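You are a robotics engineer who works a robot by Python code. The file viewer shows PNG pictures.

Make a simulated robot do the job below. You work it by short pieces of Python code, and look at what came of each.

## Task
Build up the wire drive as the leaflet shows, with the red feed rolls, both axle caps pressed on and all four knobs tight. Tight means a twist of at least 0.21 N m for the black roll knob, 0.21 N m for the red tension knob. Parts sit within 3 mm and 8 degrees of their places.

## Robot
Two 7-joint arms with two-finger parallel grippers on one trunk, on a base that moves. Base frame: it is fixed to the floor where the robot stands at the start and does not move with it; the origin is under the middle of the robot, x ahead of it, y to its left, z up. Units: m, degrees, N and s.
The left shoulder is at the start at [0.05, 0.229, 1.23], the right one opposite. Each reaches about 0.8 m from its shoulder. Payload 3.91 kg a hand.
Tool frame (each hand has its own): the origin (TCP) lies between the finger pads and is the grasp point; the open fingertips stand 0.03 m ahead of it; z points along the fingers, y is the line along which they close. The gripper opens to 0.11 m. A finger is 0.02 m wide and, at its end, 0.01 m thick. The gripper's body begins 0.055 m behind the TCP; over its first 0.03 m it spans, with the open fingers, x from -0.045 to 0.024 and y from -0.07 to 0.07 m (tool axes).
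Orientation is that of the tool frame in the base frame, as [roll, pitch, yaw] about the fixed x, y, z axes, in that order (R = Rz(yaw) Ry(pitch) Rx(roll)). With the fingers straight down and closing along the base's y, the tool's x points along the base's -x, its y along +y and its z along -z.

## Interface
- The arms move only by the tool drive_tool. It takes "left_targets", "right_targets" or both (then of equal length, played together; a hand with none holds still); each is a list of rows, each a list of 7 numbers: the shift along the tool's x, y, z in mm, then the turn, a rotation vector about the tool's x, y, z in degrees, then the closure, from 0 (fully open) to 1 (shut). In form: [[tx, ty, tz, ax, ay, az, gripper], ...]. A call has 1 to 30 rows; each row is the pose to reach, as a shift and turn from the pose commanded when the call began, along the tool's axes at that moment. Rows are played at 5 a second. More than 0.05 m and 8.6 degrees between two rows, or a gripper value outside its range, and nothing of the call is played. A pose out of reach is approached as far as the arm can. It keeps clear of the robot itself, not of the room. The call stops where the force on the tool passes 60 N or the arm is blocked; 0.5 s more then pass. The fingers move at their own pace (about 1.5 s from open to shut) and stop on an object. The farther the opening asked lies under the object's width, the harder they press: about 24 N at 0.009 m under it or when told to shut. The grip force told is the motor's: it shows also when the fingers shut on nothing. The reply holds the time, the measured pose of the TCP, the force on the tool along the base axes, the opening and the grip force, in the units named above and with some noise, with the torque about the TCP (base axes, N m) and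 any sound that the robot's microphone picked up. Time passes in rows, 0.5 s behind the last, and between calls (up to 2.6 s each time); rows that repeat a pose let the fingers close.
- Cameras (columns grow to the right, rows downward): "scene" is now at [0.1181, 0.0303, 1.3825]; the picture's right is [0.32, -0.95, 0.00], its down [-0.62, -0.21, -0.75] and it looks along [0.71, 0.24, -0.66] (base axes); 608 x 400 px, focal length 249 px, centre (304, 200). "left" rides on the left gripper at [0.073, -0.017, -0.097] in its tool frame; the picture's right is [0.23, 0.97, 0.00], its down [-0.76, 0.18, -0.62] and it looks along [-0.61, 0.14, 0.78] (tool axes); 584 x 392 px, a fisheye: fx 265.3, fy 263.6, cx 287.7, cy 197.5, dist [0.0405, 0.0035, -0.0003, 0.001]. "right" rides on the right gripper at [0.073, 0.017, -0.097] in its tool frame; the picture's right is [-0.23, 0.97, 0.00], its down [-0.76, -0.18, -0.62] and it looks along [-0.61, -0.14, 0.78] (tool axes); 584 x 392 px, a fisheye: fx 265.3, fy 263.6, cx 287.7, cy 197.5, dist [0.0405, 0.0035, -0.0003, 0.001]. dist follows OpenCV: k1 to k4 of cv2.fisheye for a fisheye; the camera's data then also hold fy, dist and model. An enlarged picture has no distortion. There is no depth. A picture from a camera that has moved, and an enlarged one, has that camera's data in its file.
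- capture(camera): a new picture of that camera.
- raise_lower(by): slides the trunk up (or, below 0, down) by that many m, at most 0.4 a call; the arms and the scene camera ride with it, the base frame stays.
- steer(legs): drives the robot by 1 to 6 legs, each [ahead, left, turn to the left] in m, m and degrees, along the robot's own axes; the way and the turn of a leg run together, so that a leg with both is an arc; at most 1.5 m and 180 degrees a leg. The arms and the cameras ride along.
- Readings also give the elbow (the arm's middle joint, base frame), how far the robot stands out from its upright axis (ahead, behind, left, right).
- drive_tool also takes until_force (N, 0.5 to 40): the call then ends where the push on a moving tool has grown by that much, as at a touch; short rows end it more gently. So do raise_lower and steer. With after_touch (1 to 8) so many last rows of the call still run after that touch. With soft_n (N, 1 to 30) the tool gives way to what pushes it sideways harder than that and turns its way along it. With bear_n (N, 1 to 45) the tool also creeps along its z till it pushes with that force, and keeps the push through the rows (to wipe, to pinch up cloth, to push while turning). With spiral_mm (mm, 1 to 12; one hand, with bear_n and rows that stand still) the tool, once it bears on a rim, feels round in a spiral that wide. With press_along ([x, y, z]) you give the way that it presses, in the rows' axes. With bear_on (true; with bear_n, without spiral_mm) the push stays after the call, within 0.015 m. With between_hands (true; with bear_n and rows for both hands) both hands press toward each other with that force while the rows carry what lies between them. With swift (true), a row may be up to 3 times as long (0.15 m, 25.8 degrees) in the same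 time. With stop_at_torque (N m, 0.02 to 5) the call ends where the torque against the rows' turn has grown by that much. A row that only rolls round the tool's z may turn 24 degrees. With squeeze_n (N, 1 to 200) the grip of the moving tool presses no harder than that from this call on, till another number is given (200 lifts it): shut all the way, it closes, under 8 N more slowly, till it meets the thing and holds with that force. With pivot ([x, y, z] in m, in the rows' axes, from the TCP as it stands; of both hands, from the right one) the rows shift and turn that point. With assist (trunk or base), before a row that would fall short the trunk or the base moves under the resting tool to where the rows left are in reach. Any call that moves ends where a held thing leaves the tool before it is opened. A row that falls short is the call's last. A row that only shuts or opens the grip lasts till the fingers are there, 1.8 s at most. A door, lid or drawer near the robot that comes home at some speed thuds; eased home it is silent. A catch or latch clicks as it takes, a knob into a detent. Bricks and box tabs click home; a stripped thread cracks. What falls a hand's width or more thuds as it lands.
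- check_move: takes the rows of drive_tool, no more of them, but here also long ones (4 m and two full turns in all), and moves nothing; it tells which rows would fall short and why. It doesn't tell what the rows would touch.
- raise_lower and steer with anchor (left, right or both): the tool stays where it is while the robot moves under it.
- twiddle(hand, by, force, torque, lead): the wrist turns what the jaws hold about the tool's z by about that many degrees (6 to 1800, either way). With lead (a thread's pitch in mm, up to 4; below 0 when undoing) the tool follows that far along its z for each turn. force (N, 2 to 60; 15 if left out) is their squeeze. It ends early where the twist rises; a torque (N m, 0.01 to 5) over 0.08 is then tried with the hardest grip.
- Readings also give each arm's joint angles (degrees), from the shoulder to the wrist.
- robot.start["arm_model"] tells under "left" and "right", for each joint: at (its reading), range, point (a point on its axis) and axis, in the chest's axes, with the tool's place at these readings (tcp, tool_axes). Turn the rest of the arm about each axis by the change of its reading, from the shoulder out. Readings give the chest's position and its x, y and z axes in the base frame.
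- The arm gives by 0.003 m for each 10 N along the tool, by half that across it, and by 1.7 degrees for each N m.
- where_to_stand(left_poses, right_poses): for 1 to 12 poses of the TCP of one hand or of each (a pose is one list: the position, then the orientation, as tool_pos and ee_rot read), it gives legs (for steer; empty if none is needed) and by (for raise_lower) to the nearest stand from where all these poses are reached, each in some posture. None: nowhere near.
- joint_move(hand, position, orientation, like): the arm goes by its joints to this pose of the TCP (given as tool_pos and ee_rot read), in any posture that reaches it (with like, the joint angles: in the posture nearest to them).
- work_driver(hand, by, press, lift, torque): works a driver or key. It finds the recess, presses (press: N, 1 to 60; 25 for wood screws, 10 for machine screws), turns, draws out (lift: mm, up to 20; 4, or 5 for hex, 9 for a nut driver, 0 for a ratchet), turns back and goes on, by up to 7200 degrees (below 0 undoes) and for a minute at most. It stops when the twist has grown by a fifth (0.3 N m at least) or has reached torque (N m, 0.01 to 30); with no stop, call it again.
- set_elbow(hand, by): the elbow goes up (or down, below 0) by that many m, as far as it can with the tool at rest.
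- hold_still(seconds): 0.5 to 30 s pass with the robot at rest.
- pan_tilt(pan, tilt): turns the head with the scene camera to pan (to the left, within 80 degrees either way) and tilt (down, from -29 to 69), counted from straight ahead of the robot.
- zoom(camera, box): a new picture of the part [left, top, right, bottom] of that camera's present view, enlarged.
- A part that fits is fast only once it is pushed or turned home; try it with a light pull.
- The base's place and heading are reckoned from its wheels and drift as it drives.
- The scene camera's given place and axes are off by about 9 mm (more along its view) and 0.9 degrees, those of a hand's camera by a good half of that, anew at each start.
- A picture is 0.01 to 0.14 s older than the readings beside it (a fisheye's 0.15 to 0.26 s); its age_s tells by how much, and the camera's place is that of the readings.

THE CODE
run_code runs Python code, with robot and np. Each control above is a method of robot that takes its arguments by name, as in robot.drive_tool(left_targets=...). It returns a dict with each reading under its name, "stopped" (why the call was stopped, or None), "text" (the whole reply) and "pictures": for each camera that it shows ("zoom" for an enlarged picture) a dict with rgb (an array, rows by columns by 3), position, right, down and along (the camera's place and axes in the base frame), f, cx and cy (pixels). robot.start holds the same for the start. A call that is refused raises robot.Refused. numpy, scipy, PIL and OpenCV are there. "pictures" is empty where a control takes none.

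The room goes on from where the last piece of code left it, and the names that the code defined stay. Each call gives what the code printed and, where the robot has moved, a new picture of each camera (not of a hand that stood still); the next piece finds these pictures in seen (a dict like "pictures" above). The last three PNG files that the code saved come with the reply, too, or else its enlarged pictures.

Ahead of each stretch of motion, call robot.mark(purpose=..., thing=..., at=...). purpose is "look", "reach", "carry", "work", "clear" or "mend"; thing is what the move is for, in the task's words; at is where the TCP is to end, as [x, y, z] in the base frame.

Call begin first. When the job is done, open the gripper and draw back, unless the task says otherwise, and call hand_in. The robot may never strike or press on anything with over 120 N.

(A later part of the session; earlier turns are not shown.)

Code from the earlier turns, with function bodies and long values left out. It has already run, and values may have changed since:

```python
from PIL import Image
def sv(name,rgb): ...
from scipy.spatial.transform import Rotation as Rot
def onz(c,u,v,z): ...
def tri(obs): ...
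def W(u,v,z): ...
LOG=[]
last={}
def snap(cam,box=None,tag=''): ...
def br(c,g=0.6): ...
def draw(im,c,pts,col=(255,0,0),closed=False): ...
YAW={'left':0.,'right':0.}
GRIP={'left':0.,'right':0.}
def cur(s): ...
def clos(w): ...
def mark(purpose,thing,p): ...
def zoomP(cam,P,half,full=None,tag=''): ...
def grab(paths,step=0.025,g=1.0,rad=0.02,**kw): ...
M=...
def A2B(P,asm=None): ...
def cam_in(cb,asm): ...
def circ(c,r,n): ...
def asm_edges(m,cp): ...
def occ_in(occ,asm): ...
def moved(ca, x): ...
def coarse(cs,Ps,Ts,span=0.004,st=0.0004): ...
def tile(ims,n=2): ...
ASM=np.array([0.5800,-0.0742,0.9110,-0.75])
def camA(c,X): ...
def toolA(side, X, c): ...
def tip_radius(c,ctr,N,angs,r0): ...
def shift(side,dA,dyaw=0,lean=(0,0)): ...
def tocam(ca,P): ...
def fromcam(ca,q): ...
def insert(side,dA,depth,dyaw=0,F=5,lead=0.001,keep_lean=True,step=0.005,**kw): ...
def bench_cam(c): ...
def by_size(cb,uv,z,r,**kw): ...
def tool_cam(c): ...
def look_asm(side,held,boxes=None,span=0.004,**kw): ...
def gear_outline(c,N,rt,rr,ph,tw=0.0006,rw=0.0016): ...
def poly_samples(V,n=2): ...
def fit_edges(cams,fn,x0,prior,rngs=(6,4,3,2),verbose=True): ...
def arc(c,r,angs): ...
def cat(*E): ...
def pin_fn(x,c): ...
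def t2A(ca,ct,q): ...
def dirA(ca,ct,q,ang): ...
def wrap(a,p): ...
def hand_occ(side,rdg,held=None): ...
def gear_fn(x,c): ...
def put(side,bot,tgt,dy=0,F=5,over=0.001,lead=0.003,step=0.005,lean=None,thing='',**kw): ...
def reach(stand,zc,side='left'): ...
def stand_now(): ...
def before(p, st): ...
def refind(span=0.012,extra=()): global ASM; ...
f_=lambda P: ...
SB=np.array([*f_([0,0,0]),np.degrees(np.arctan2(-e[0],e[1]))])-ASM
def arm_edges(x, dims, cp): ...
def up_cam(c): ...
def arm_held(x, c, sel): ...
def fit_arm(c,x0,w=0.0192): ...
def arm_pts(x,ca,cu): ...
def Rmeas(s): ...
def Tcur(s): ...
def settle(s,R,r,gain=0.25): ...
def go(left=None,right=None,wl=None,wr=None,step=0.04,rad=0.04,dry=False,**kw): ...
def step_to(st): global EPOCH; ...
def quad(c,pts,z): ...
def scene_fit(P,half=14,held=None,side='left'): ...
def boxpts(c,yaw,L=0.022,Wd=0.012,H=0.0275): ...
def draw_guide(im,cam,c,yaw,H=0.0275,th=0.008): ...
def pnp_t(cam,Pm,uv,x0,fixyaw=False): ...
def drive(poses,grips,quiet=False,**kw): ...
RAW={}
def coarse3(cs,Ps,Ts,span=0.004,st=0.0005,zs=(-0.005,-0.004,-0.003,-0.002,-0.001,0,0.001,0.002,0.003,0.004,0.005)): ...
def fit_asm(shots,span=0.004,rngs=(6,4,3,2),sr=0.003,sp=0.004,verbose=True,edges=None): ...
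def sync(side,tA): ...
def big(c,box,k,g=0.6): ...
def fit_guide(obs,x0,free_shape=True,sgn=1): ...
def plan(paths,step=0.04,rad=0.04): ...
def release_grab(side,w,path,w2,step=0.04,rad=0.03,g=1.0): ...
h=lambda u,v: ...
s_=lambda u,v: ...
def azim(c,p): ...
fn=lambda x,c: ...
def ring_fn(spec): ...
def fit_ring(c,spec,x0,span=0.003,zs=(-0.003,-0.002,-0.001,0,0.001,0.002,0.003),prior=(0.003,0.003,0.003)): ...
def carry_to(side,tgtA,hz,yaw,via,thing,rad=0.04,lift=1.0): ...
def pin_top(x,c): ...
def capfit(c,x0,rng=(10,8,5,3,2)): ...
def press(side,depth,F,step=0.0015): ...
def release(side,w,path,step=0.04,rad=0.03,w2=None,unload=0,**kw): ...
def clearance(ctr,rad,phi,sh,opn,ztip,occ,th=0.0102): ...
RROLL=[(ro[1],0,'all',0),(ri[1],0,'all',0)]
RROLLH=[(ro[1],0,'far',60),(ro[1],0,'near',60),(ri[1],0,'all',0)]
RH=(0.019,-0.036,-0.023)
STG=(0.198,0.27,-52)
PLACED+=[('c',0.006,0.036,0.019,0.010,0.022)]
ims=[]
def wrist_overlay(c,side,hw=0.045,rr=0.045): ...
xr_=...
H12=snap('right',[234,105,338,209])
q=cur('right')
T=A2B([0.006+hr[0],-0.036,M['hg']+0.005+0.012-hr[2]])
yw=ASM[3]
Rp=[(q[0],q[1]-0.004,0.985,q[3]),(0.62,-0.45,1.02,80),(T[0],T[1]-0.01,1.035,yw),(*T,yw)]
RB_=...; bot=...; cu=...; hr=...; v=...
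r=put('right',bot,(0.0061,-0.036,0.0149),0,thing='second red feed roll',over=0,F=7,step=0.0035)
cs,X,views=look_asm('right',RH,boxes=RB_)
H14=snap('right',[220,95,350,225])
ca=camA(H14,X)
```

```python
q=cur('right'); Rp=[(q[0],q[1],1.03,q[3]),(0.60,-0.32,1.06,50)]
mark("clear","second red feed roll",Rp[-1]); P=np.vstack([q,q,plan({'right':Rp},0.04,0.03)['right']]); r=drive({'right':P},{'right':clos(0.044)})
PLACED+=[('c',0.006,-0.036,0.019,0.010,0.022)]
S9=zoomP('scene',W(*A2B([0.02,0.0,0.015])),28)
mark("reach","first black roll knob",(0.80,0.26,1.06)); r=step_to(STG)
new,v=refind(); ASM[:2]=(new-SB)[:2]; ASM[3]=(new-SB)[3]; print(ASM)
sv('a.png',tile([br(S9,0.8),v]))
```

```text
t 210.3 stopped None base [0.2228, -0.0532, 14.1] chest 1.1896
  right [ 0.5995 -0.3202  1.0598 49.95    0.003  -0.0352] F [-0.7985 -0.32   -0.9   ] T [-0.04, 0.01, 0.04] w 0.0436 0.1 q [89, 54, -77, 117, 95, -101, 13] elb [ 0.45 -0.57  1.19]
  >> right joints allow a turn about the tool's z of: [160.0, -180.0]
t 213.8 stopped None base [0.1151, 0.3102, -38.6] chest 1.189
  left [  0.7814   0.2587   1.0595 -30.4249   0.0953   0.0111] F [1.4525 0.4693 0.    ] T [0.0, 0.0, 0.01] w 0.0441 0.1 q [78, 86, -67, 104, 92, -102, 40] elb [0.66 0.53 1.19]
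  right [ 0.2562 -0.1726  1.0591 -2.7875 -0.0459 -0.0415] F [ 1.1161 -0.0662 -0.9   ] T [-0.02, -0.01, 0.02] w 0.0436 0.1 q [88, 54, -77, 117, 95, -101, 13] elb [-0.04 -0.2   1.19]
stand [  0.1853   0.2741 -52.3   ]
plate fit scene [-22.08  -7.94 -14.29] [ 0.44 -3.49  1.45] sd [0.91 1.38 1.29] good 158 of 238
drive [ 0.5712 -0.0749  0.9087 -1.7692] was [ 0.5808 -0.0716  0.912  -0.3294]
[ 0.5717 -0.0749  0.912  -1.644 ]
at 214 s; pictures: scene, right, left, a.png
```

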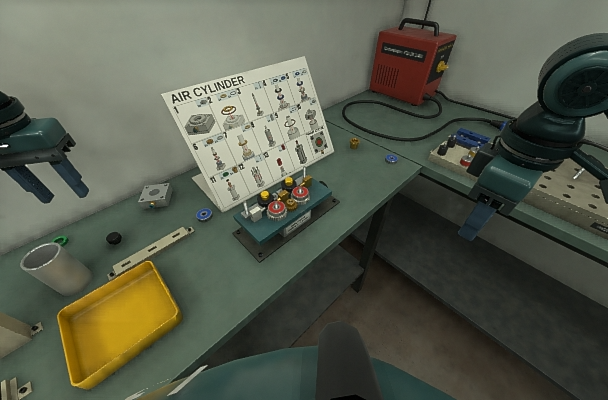

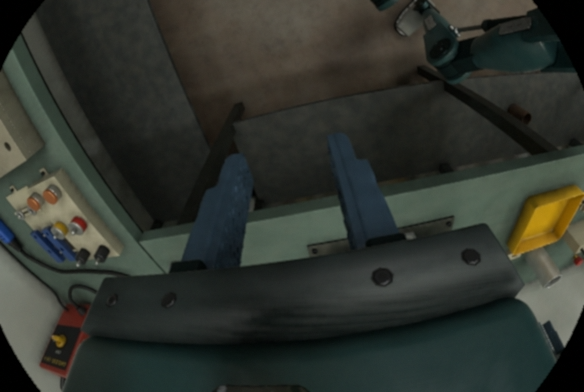

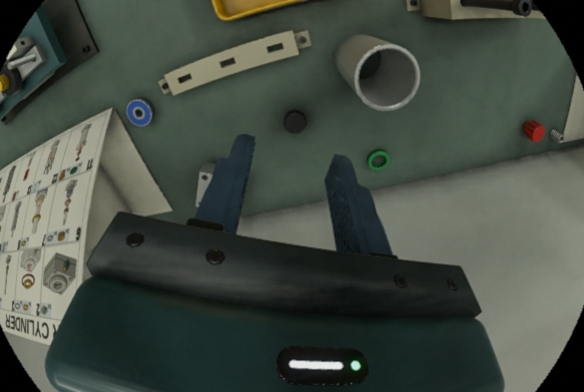

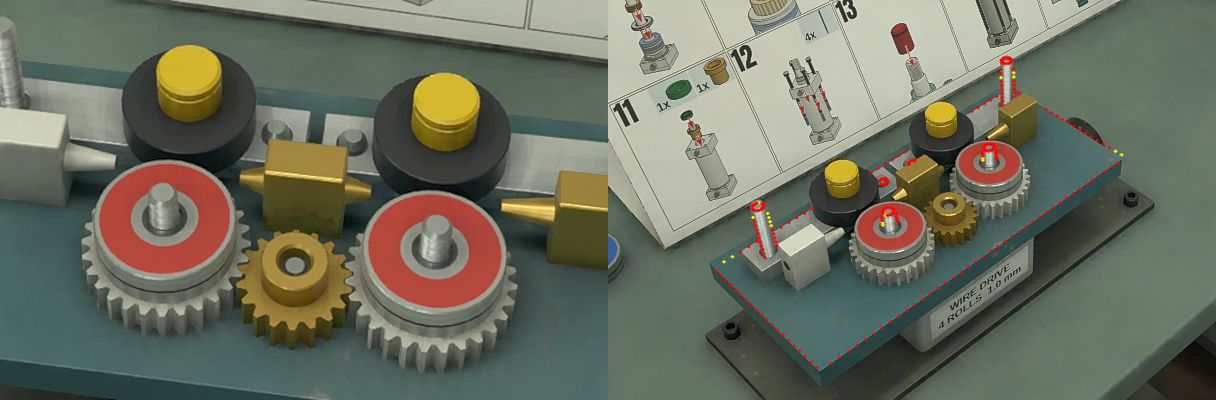

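```python
EXTRA=[('rL',(0.006,0.036,0.0221),0.0175),('rR',(0.006,-0.036,0.0221),0.0175)]
def edges2(m,cp):
    P,T,nm=asm_edges(m,cp); E=[(P,T)]+[circ(c,r_,24) for _,c,r_ in EXTRA]
    return *cat(*E),np.r_[nm,[n for n,_,_ in EXTRA for _ in range(24)]]
EDGES=edges2
PLACED=[o if not(o[0]=='c' and abs(o[1]-0.006)<1e-6 and o[3]==0.019) else o[:-1]+(0.0218,) for o in PLACED]
def refind(span=0.008,extra=()):
    full=snap('scene'); cs=[zoomP('scene',W(*A2B([0.02,0,0])),44,full)]
    occ=hand_occ('left',last)+hand_occ('right',last)+list(extra)
    m,X,v=fit_asm([(cs,occ)],span=span,rngs=(5,4,3,2),sp=0.006,sr=0.004); X=X[0]
    ca0=cam_in(bench_cam(cs[0]),ASM); ca1=moved(ca0,X); f=lambda P:A2B(fromcam(ca0,tocam(ca1,np.array(P,float))))
    o=f([0,0,0]); e=f([0,0.1,0])-f([0,-0.1,0]); new=np.array([*o,np.degrees(np.arctan2(-e[0],e[1]))]); print('drive',new,'was',ASM); return new,v[0]
for _ in range(2):
    new,v=refind(); ASM[:2]=(new-SB)[:2]; ASM[3]=(new-SB)[3]; print(ASM)
L18=snap('left'); L18a=snap('left',[276,103,312,139]); 
cb=bench_cam(L18); print('knob',onz(cb,295,122,0.867),'rack screws',onz(cb,164,87,0.856),onz(cb,304,38,0.856),'green',onz(cb,378,160,0.856),'rknob2',onz(cb,535,132,0.878),'spring',onz(cb,559,137,0.872))
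sv('a.png',tile([v,br(L18a,0.5)]))
```

```text
plate fit scene [-1.07  1.06  0.08] [-0.08 -0.33 -0.29] sd [0.65 0.66 0.76] good 253 of 291
drive [ 0.5716 -0.0738  0.9098 -1.3573] was [ 0.5717 -0.0749  0.912  -1.644 ]
[ 0.5722 -0.0737  0.912  -1.2321]
plate fit scene [-2.37  0.24 -0.37] [-0.11 -0.35  0.11] sd [0.64 0.65 0.76] good 253 of 291
drive [ 0.5715 -0.0737  0.91   -1.3401] was [ 0.5722 -0.0737  0.912  -1.2321]
[ 0.572  -0.0737  0.912  -1.2149]
knob [0.8251 0.2503 0.867 ] rack screws [0.7319 0.1121 0.856 ] [0.7346 0.2872 0.856 ] green [0.9135 0.344  0.856 ] rknob2 [0.9097 0.5979 0.878 ] spring [0.9341 0.669  0.872 ]
at 214 s; pictures: a.png
```

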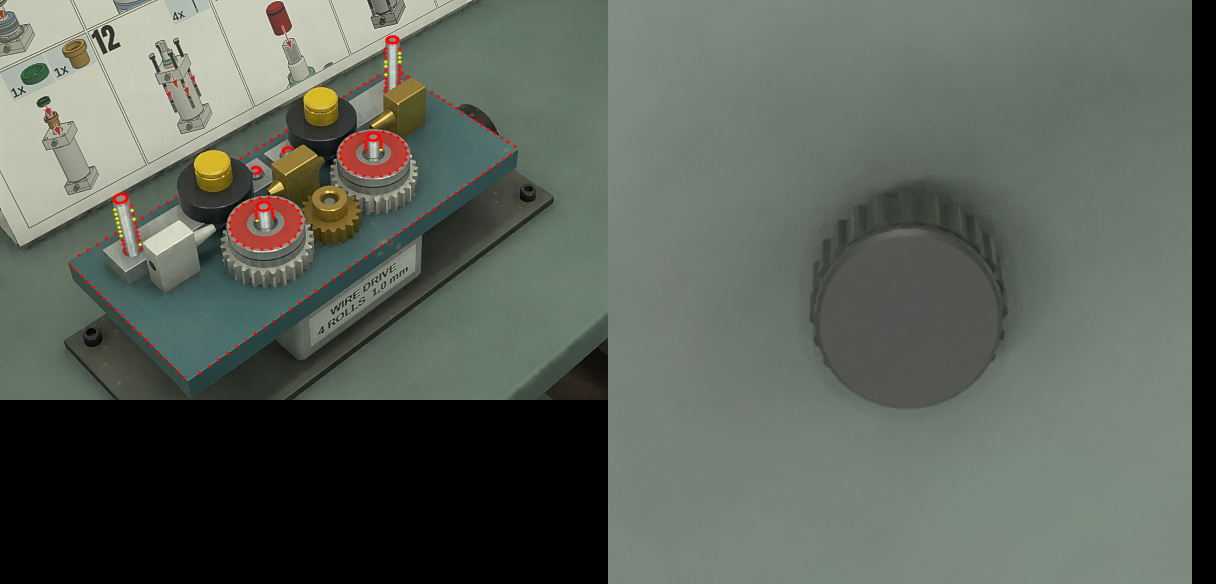

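```python
ASM_OLD=np.array([0.5798,-0.0737,0.912,-0.8865])
def now(p):
    d=Rot.from_euler('z',ASM[3]-ASM_OLD[3],degrees=True).apply([p[0]-ASM_OLD[0],p[1]-ASM_OLD[1],0]); return ASM[:2]+d[:2]
print(now((0.832,0.254)),now((0.673,0.685)),now((0.94,0.681)))
Lp=[(0.825,0.2505,1.0,-25),(0.825,0.2505,0.925,-20)]
mark("reach","first black roll knob",Lp[-1]); r=go(left=Lp,wl=0.042,rad=0.04)
L19=snap('left'); L19a=zoomP('left',W(0.825,0.2505,0.862),32,L19); cb=bench_cam(L19a); Sk=zoomP('scene',W(0.825,0.2505,0.86),10)
sv('a.png',tile([br(L19a,0.5),br(Sk,0.5)]))
```

```text
[0.8261 0.2526] [0.6696 0.6845] [0.9365 0.6789]
t 215.4 stopped None base [0.1149, 0.3099, -38.6] chest 1.1897
  left [  0.8249   0.2504   0.9251 -20.025   -0.0321  -0.0149] F [-0.2489  1.09   -0.4   ] T [-0.02, 0.02, 0.02] w 0.0417 0.1 q [64, 80, -74, 92, 86, -81, 44] elb [0.68 0.51 1.16]
  >> left joints allow a turn about the tool's z of: [210.0, -120.0]
at 215 s; pictures: scene, left, a.png
```

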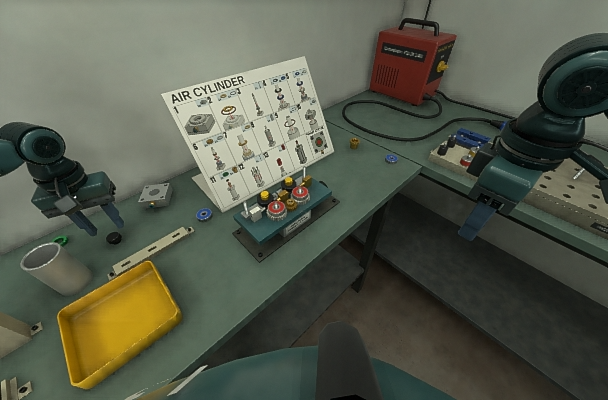

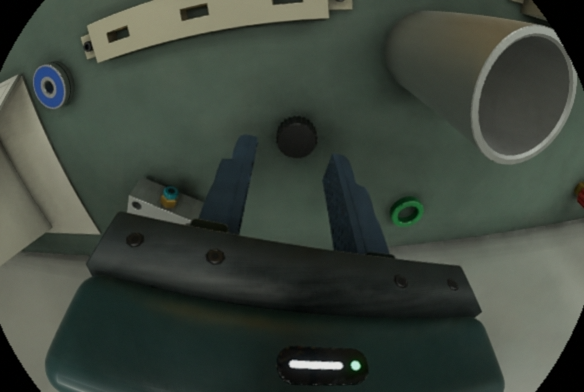

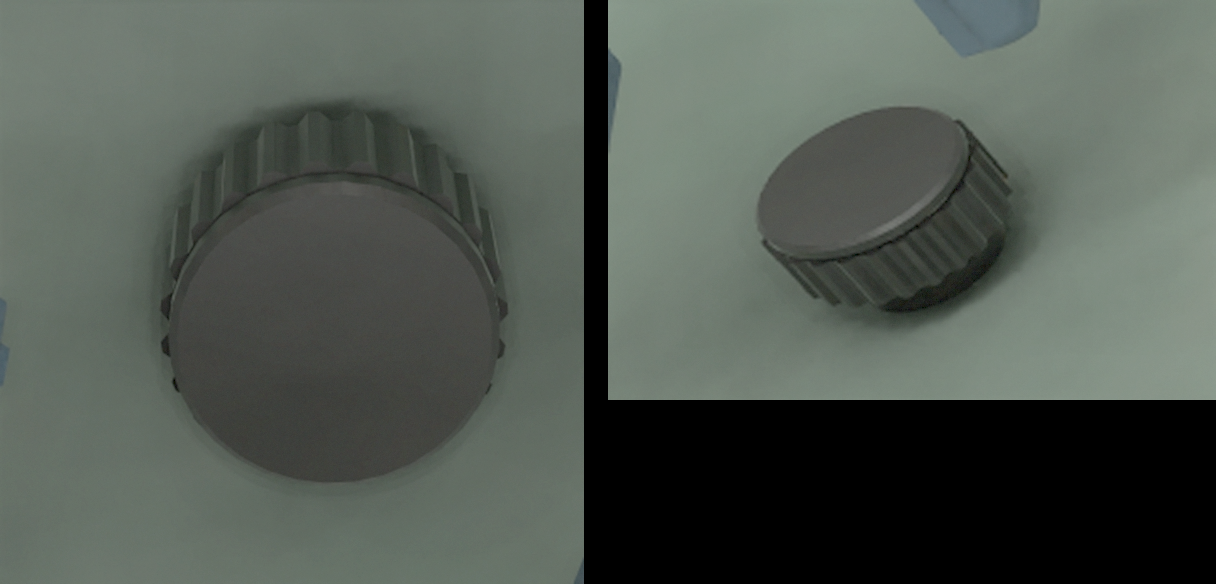

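```python
cs_=bench_cam(Sk)
P,e=tri([(cb,334,335),(cs_,863-608,180)]); print('top',P,e)
az=azim(cb,P)
xk,v=fit_edges([cb],lambda x,c:cat(arc([x[0],x[1],P[2]-0.0008],x[2],np.r_[0:360:5])),[P[0],P[1],0.0133],[0.002,0.002,0.001],rngs=(8,5,3,2))
# heights in the head view, from the top centre
p0=onz(cs_,863-608,180,P[2]); az=azim(cs_,p0); im=br(Sk,0.5).copy()
for dz,r_,col in ((0,0.0125,(255,0,0)),(0.002,0.014,(255,255,0)),(0.012,0.014,(255,255,0)),(0.018,0.010,(0,255,255))):
    draw(im,cs_,arc(p0-[0,0,dz],r_,az+180+np.arange(-90,91,5))[0],col)
im2=br(L19a,0.5).copy(); az=azim(cb,P); p1=np.array([xk[0],xk[1],P[2]])
for dz,r_,col in ((0,0.0125,(255,0,0)),(0.002,0.014,(255,255,0)),(0.012,0.014,(255,255,0)),(0.018,0.010,(0,255,255))):
    draw(im2,cb,arc(p1-[0,0,dz],r_,az+180+np.arange(-90,91,5))[0],col)
sv('a.png',tile([v[0],im2,np.array(Image.fromarray(im).crop((100,50,452,350)).resize((704,600),Image.BICUBIC))]))
```

```text
top [0.8281 0.2536 0.8649] [0.0001504086140641935, 0.00015040861406411104]
fit [0.8286 0.2535 0.0137] sd [0. 0. 0.] median px 0.71
at 215 s; pictures: a.png
```

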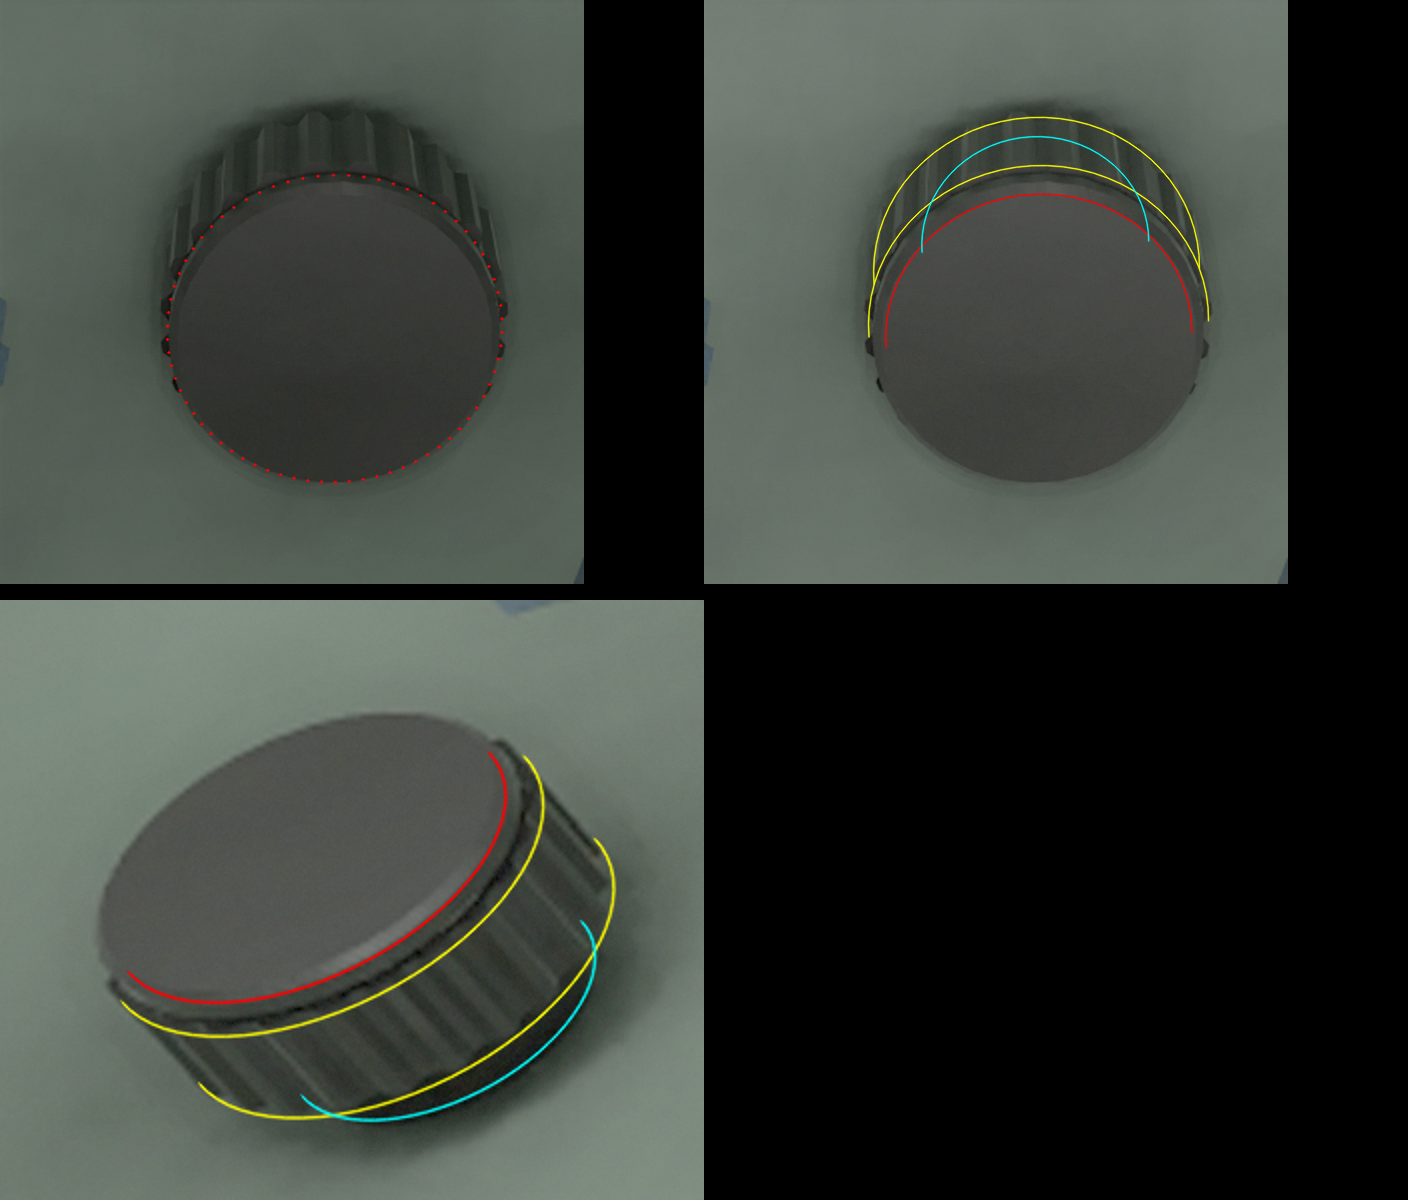

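```python
az=azim(cb,P)
fn=lambda x,c:cat(arc([x[0],x[1],0.868-0.0006],x[2],az+np.r_[-65:66:3]),arc([x[0],x[1],0.868],x[2]-0.0006,az+180+np.r_[-100:101:4]))
p1=onz(cb,334,335,0.868); xk,v=fit_edges([cb],fn,[p1[0],p1[1],0.0133],[0.002,0.002,0.001],rngs=(5,4,3,2))
RK=xk[2]; KNOB=[(RK,0.0006,'far',65),(RK-0.0006,0,'near',100)]; KNOBH=[(RK,0.0006,'far',50),(RK-0.0006,0,'near',55),(RK,0.0006,'near',50)]
Lp=[(xk[0],xk[1],0.868+0.021,-20)]
mark("reach","first black roll knob",Lp[-1]); r=grab({'left':Lp})
H12=snap('left',[250,118,334,202]); hr,v2=fit_ring(up_cam(H12),KNOBH,[0,0,-0.021],span=0.0015,zs=(-0.001,0,0.001),prior=(0.002,0.001,0.001)); sv('a.png',tile([v[0],v2,br(H12,0.4)]))
```

```text
fit [0.8268 0.2535 0.0137] sd [0. 0. 0.] median px 0.49
t 217.3 stopped None base [0.1149, 0.3099, -38.6] chest 1.1897
  left [  0.8269   0.2537   0.8888 -20.025    0.0063  -0.0555] F [-0.1943  0.0474  0.7   ] T [-0.01, 0.01, 0.01] w 0.0264 23.9 q [60, 79, -75, 90, 85, -76, 43] elb [0.68 0.5  1.16]
  >> left joints allow a turn about the tool's z of: [210.0, -120.0]
fit [ 0.0012 -0.0001 -0.0199] sd [0.0001 0.     0.0001] median px 0.48
at 217 s; pictures: scene, left, a.png
```

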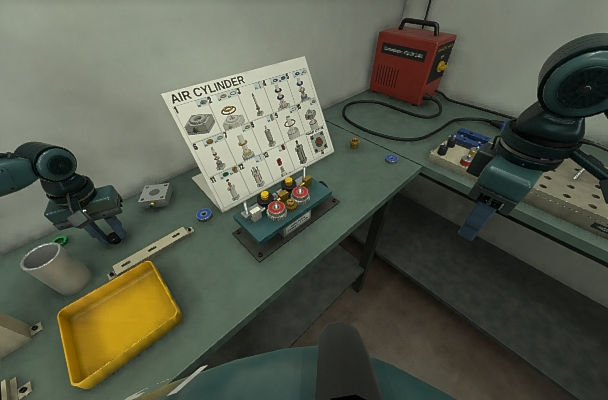

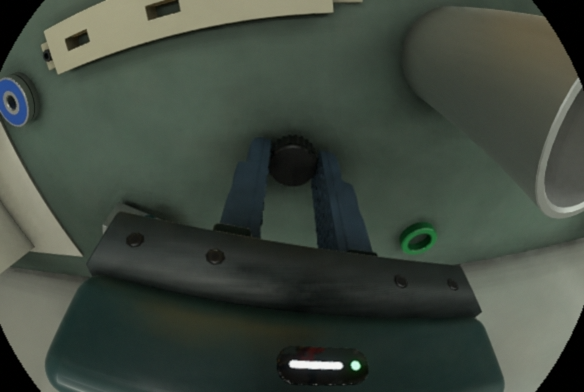

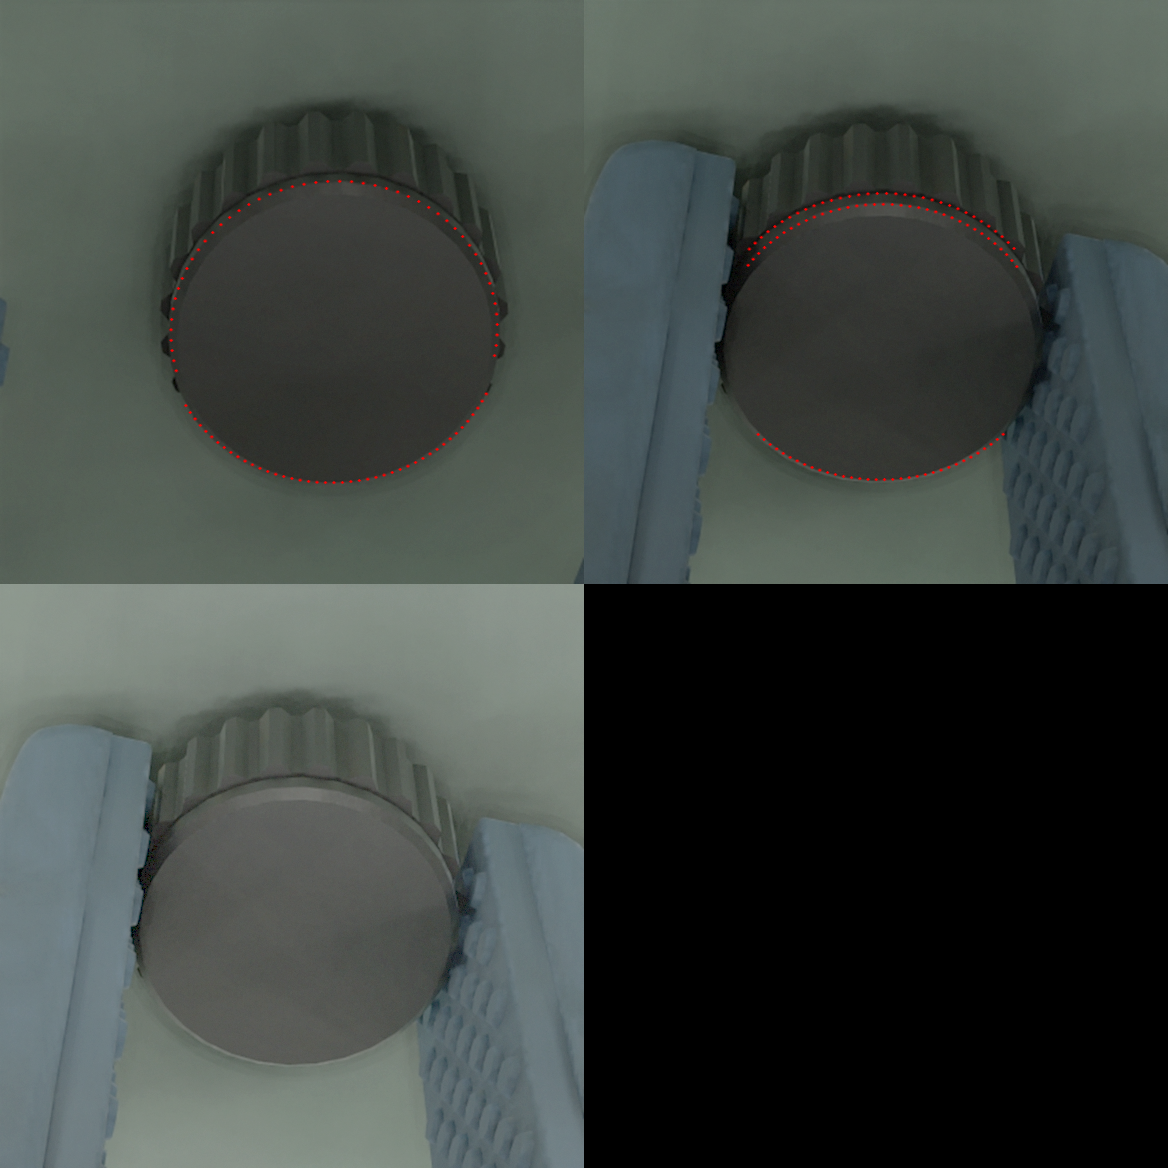

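```python
az=azim(cb,P); p1=onz(cb,334,339,0.868)
fn=lambda x,c:cat(arc([x[0],x[1],0.868-0.0007],x[2],np.r_[0:360:4]))
xk,v=fit_edges([cb],fn,[p1[0]-0.0002,p1[1],0.0133],[0.002,0.002,0.001],rngs=(3,3,2)); RK=xk[2]
KNOB=[(RK,0.0007,'all',0)]; KNOBH=[(RK,0.0007,'far',50),(RK,0.0007,'near',50),(RK-0.0007,0,'near',50),(RK-0.0007,0,'far',40)]
cu=up_cam(H12); f2=ring_fn(KNOBH); f2.ref=np.zeros(3); hr,v2=fit_edges([cu],f2,onz(cu,298,345,-0.0208),[0.002,0.001,0.0007],rngs=(3,3,2)); sv('b.png',tile(v+v2))
q=cur('left'); yw=20.; T=A2B([0.006,-0.036,M['hg']+0.005+0.018-hr[2]])
Lp=[(q[0],q[1],1.03,q[3]),(0.64,0.10,1.05,5),(T[0],T[1],1.04,yw),(*T,yw)]
go(left=Lp+[(T[0],T[1],0.973,yw)],dry=True)
```

```text
fit [0.827  0.2535 0.0134] sd [0. 0. 0.] median px 0.76
fit [ 0.0015 -0.0002 -0.0199] sd [0.0002 0.0001 0.0003] median px 0.03
20 rows: every row is in reach
at 217 s; pictures: scene, b.png
```

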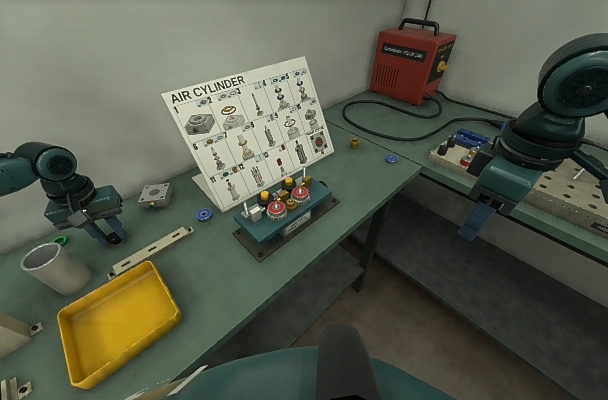

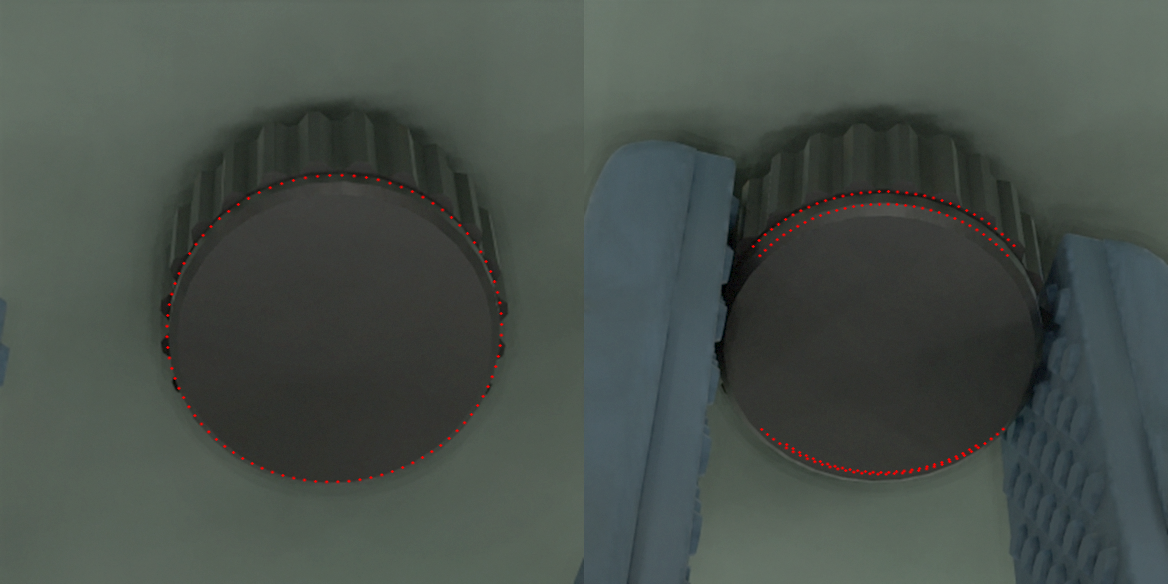

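```python
for z in (-0.020,-0.021,-0.022):
    a,b=onz(cu,298,215.5,z),onz(cu,296,479,z); print(z,(a+b)/2,np.linalg.norm(a-b)/2)
a,b=onz(cb,336,194,0.868),onz(cb,331,481,0.868); print((a+b)/2,np.linalg.norm(a-b)/2)
hr=(onz(cu,298,215.5,-0.021)+onz(cu,296,479,-0.021))/2; hr[1]=0.0002
T=A2B([0.006,-0.036,M['hg']+0.005+0.018-hr[2]]); Lp=[(q[0],q[1],1.03,q[3]),(0.64,0.10,1.05,5),(T[0],T[1],1.04,yw),(*T,yw)]
mark("carry","first black roll knob",Lp[-1]); r=go(left=Lp)
KH=(0.014,-0.039,-0.020); LB0=[[60,30,300,250],[270,30,520,260],[170,70,380,260]]
cs,X,views=look_asm('left',KH,boxes=LB0); H13=snap('left',[250,118,334,202]); ca=camA(H13,X); cu=up_cam(H13)
bot=t2A(ca,cu,hr-[0,0,0.018]); print('boss',bot,'tool axis',t2A(ca,cu,[0,0,0]),t2A(ca,cu,[0,0,0.1])-t2A(ca,cu,[0,0,0]))
cS,vs=scene_fit([0.006,-0.036,0.035],half=12,held=KH); im=br(cS,0.5).copy()
for dz,r_ in ((0,0.0127),(0.012,0.014),(0.018,0.010)): draw(im,cS,arc(t2A(ca,cu,hr-[0,0,dz]),r_,np.arange(0,361,10))[0])
sv('a.png',tile(views+[br(H13,0.45)])); sv('b.png',tile([im,br(cS,0.5)]))
```

```text
-0.02 [ 0.0006 -0.0003 -0.02  ] 0.012624708908874223
-0.021 [-0.     -0.0004 -0.021 ] 0.012727639277645203
-0.022 [-0.0006 -0.0006 -0.022 ] 0.012830569646416176
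[0.8274 0.2535 0.868 ] 0.012593467568674438
t 221.3 stopped None base [0.1149, 0.3099, -38.6] chest 1.1859
  left [ 0.5776 -0.1098  0.9901 19.975  -0.0235 -0.0085] F [-0.2441  0.2654 -1.    ] T [0.0, 0.02, 0.02] w 0.0264 23.9 q [84, 18, -80, 72, 82, -95, 126] elb [0.64 0.18 1.15]
  >> left joints allow a turn about the tool's z of: [290.0, -50.0]
plate fit left [-0.74  0.4   4.17] [ 0.16  0.02 -0.09] sd [0.19 0.17 0.11] good 308 of 352
boss [ 0.0057 -0.0355  0.0433] tool axis [ 0.0057 -0.0354  0.0823] [ 0.0002 -0.0002  0.1   ]
plate fit scene [-2.39  0.98 -0.67] [-0.19 -0.35  0.1 ] sd [0.74 0.5  0.66] good 215 of 239
at 221 s; pictures: scene, left, a.png, b.png
```

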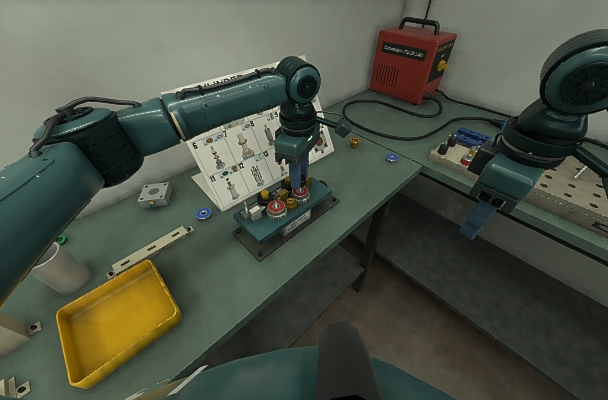

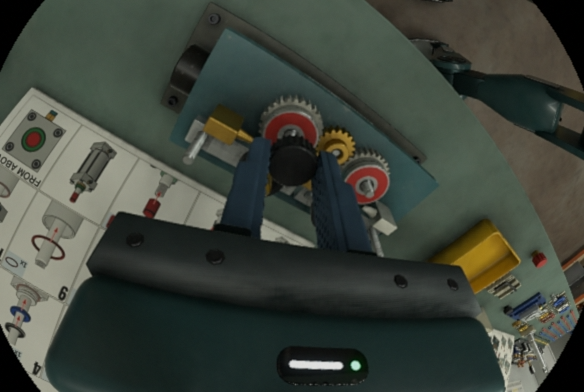

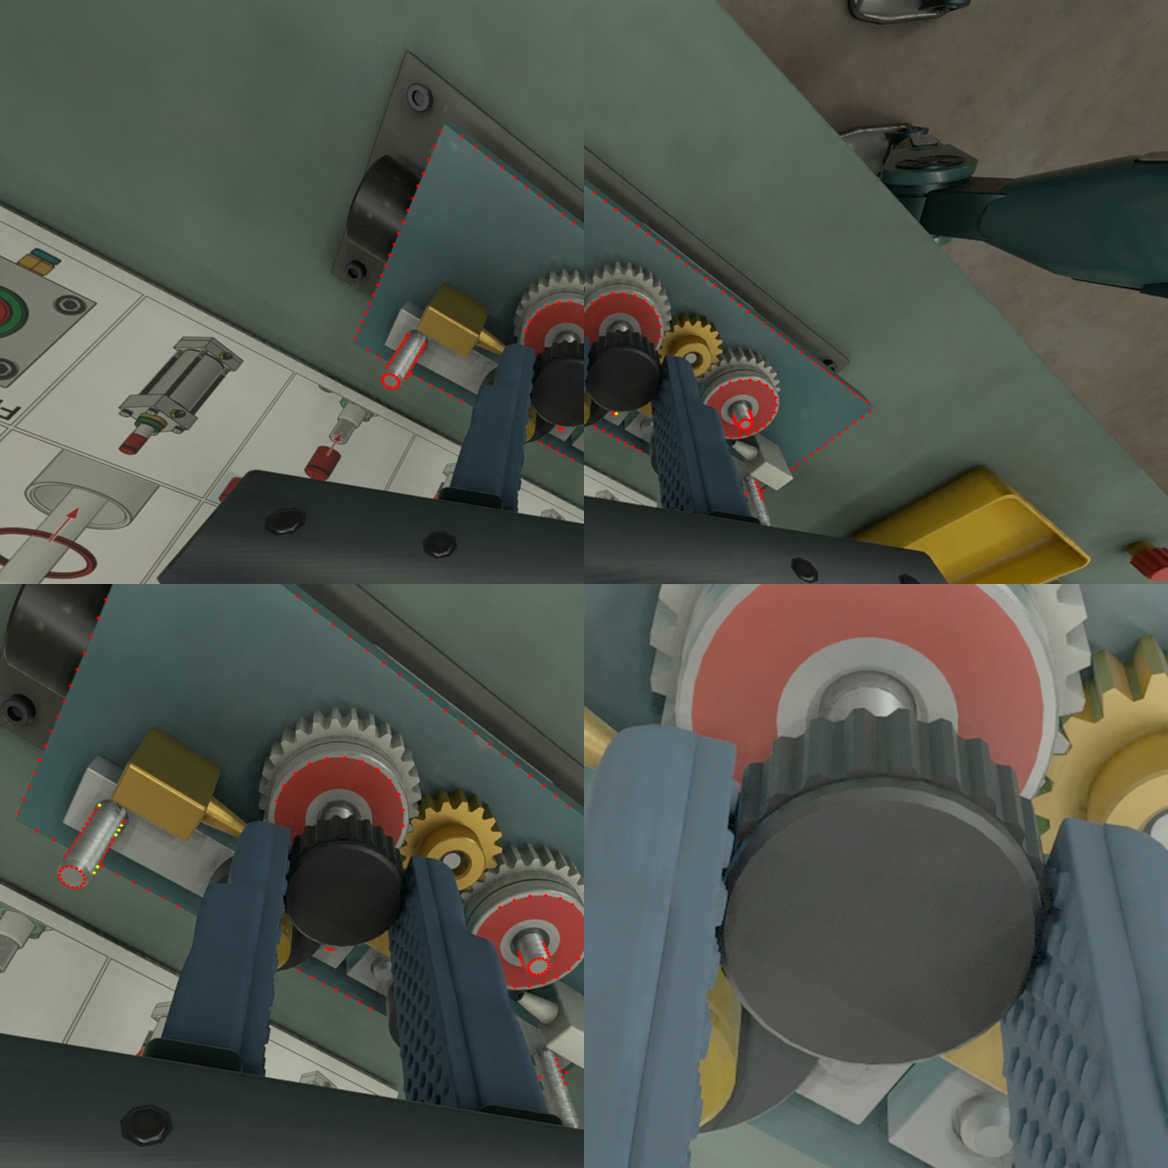

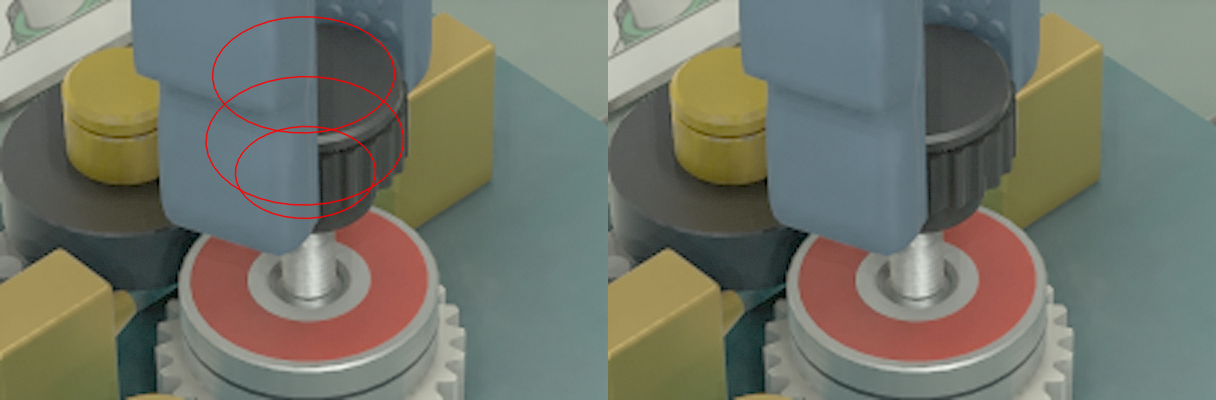

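```python
print(cur('left'),cur('right'),YAW,GRIP)
```

```text
[ 0.5776 -0.1098  0.9901 19.975  -0.0235 -0.0085] [ 0.2554 -0.1733  1.0606 -2.7875 -0.0459 -0.0415] {'left': np.float64(19.97500000594956), 'right': np.float64(-2.7874617849984284)} {'left': 1.0, 'right': 0.6000000000000001}
at 221 s; pictures: none, as the robot has not moved
```

```python
print(X,bot,hr,t2A(ca,cu,[0,0,0]),KH,LB0,PLACED)
a=snap('left'); full=snap('scene'); b=zoomP('scene',W(*A2B([0.006,-0.036,0.04])),16,full)
from PIL import Image
Image.fromarray(a['rgb']).save('a.png'); Image.fromarray(b['rgb']).save('b.png'); Image.fromarray(full['rgb']).save('c.png')
```

```text
[-0.0007  0.0004  0.0042  0.0027  0.0004 -0.0015] [ 0.0057 -0.0355  0.0433] [-0.      0.0002 -0.021 ] [ 0.0057 -0.0354  0.0823] (0.014, -0.039, -0.02) [[60, 30, 300, 250], [270, 30, 520, 260], [170, 70, 380, 260]] [('c', 0.006, -0.036, 0.0232, 0, 0.01), ('c', 0, 0, 0.0156, 0, 0.01), ('c', 0, 0, 0.009, 0.01, 0.019), ('c', 0.006, 0.036, 0.0232, 0, 0.01), ('b', 0.046, 0.0507, 0, 0.01, 0.0485, 0, 0.01), ('c', 0.046, 0.036, 0.005, 0.01, 0.029), ('b', 0.046, -0.0507, 0, 0.01, 0.0485, 0, 0.01), ('c', 0.046, -0.036, 0.005, 0.01, 0.029), ('b', 0.026, 0, 0, 0.006, 0.011, 0, 0.0275), ('b', 0.026, 0, 0, 0.0035, 0.018, 0.0125, 0.0195), ('b', 0.026, -0.078, 0, 0.006, 0.011, 0, 0.0275), ('b', 0.026, -0.06, 0, 0.0035, 0.008, 0.0125, 0.0195), ('b', 0.026, 0.078, 0, 0.006, 0.011, 0, 0.0275), ('b', 0.026, 0.06, 0, 0.0035, 0.008, 0.0125, 0.0195), ('c', 0.046, 0.036, 0.019, 0.01, 0.022), ('c', 0.046, -0.036, 0.019, 0.01, 0.022), ('c', 0.046, -0.036, 0.009, 0.022, 0.0353), ('c', 0.046, 0.036, 0.009, 0.022, 0.0353), ('c', 0.006, 0.036, 0.019, 0.01, 0.0218), ('c', 0.006, -0.036, 0.019, 0.01, 0.0218)]
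at 221 s; pictures: a.png, b.png, c.png
```

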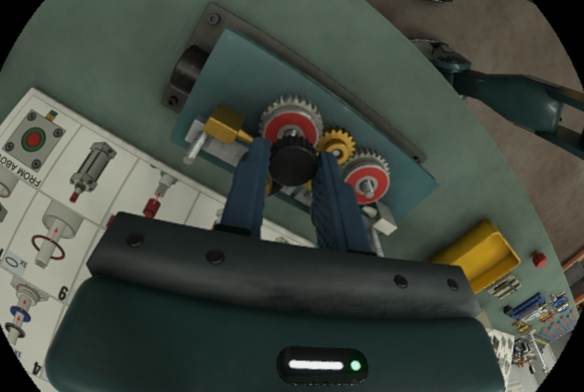

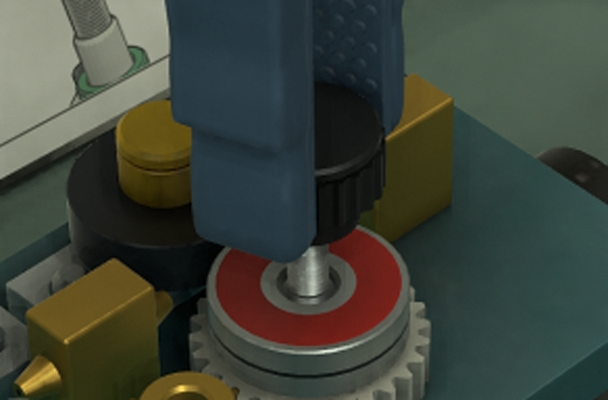

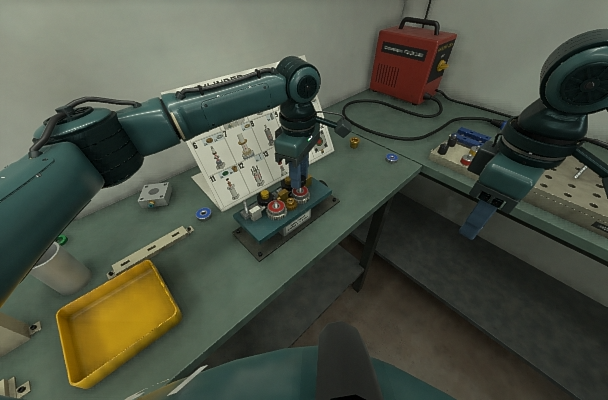

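```python
sync('left',t2A(ca,cu,[0,0,0]))
c_start=cur('left'); print(c_start)
b0=bot+np.array([-0.0001,-0.0001,-0.001])
r=put('left',b0,np.array([0.006,-0.036,0.027]),dy=0,F=4,over=0.0,lead=0.002,step=0.0025,thing='black roll knob')
print(RAW['left'])
full=snap('scene'); b=zoomP('scene',W(*A2B([0.006,-0.036,0.035])),16,full); a=snap('left',[230,80,360,210])
sv('a.png',tile([br(a),br(b)]))
```

```text
[ 0.5769 -0.1092  0.9943 19.975  -0.0235 -0.0085]
t 223.6 stopped stopped in row 8 (left hand): the force on the tool changed by as much as was asked; the commanded pose now lies on the row's line, as far along as the tool got base [0.1149, 0.3099, -38.6] chest 1.1859
  left [ 0.5785 -0.1095  0.9783 19.9563 -0.0176 -0.0064] F [-0.0923 -0.8009  1.4   ] T [0.03, -0.03, 0.03] w 0.0263 24.1 q [82, 18, -81, 72, 81, -94, 125] elb [0.64 0.18 1.15]
  >> left joints allow a turn about the tool's z of: [290.0, -50.0]
  >> stopped in row 8 (left hand): the force on the tool changed by as much as was asked; the commanded pose now lies on the row's line, as far along as the tool got
  down 16.0 mm; the seat is at 15.3
[ 0.5785 -0.1095  0.9783]
at 224 s; pictures: scene, left, a.png
```

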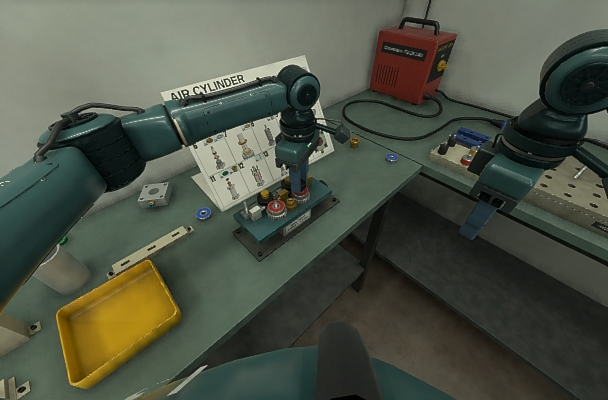

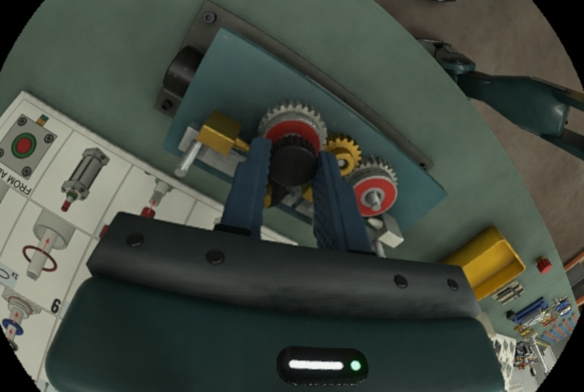

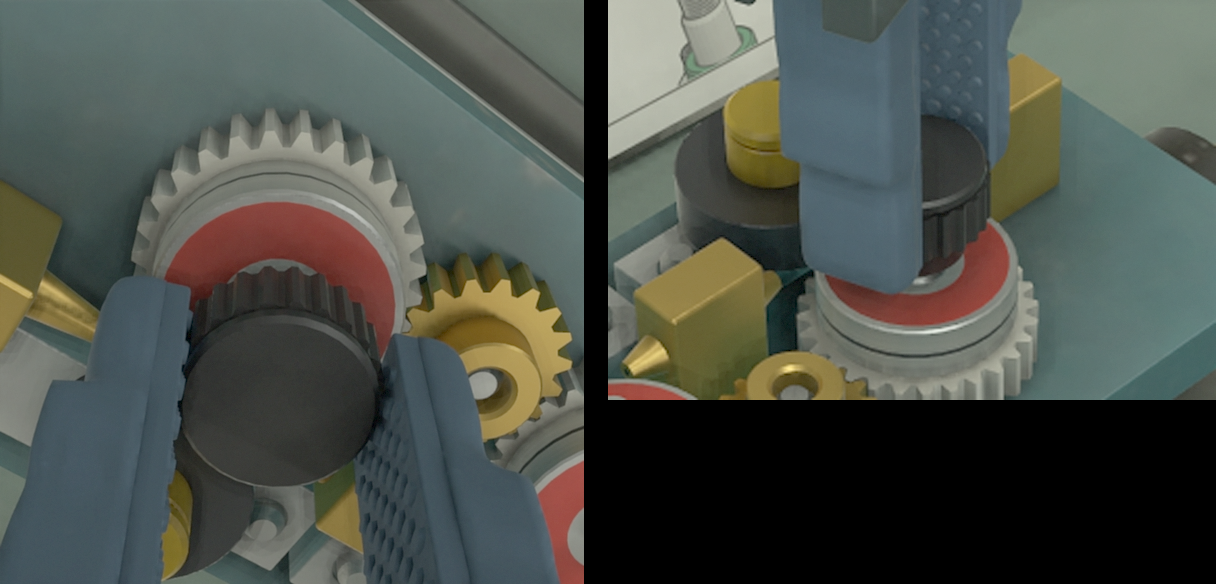

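```python
cs,X,views=look_asm('left',KH,LB0)
ca=camA(cs[2],X); cu=up_cam(cs[2]); tA=t2A(ca,cu,[0,0,0]); print('tool',tA,'boss bottom',t2A(ca,cu,hr+[0,0,-0.018]),X)
cS,vs=scene_fit([0.006,-0.036,0.032],half=12,held=KH)
im=br(cS).copy()
for z,rr,col in ((0.022,0.019,(255,255,0)),(0.022,0.01,(0,255,255))):
    draw(im,cS,arc([0.006,-0.036,z],rr,range(0,360,6))[0],col,True)
top=t2A(ca,cu,hr)
draw(im,cS,arc(top,0.0127,range(0,360,6))[0],(0,255,0),True); draw(im,cS,arc(top-[0,0,0.018],0.01,range(0,360,6))[0],(255,0,255),True)
sv('a.png',tile([br(cS,0.5),im]))
```

```text
plate fit left [-0.07  0.38 -0.21] [ 0.08  0.05 -0.08] sd [0.17 0.15 0.1 ] good 313 of 369
tool [ 0.0072 -0.0353  0.0661] boss bottom [ 0.0072 -0.0354  0.0271] [-0.0001  0.0004 -0.0002  0.0014  0.0009 -0.0014]
plate fit scene [-2.37  0.94 -0.81] [-0.18 -0.36  0.08] sd [0.76 0.53 0.71] good 204 of 229
at 224 s; pictures: a.png
```

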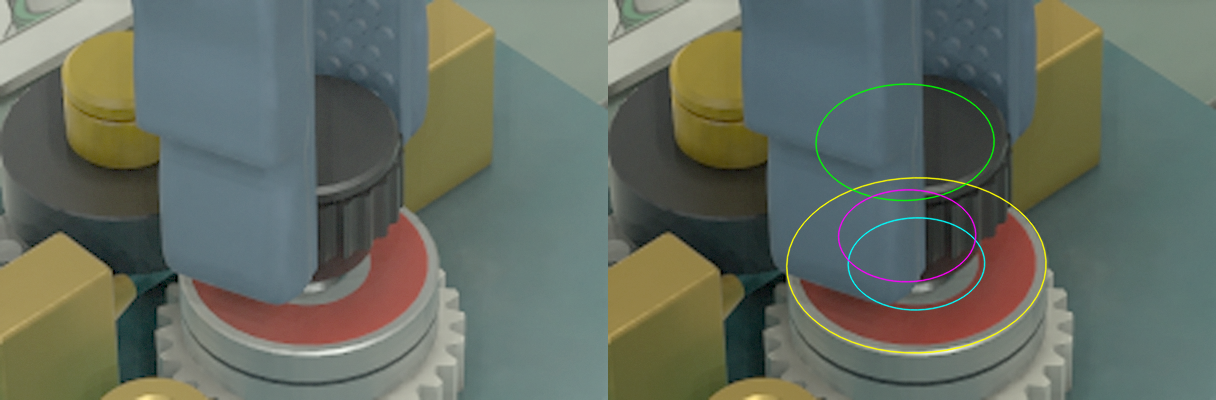

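```python
old=[c for c in LOG if c['cam']=='left' and c['box'] is not None and list(c['box'])==[250,118,334,202]]
print([c['id'] for c in old],len(LOG))
new=snap('left',[250,118,334,202])
ims=[]
for c in (old[-1],new):
    u=up_cam(c); im=br(c,0.5).copy(); draw(im,u,arc(hr,0.0127,range(0,360,6))[0],(0,255,0),True); ims.append(im)
sv('a.png',tile(ims))
print(robot.hold_still.__doc__ if hasattr(robot.hold_still,'__doc__') else '')
```

```text
Traceback (most recent call last):
  File "code121", line 1, in <module>
    old=[c for c in LOG if c['cam']=='left' and c['box'] is not None and list(c['box'])==[250,118,334,202]]
                                                ~^^^^^^^
KeyError: 'box'
at 224 s; pictures: none, as the robot has not moved
```

```python
old=[c for c in LOG if c.get('cam')=='left' and c.get('box') is not None and list(c['box'])==[250,118,334,202]]
print([c['id'] for c in old],len(LOG))
new=snap('left',[250,118,334,202])
ims=[]
for c in (old[-1],new):
    u=up_cam(c); im=br(c,0.5).copy(); draw(im,u,arc(hr,0.0127,range(0,360,6))[0],(0,255,0),True); ims.append(im)
sv('a.png',tile(ims))
```

```text
[285, 289] 305
at 224 s; pictures: a.png
```

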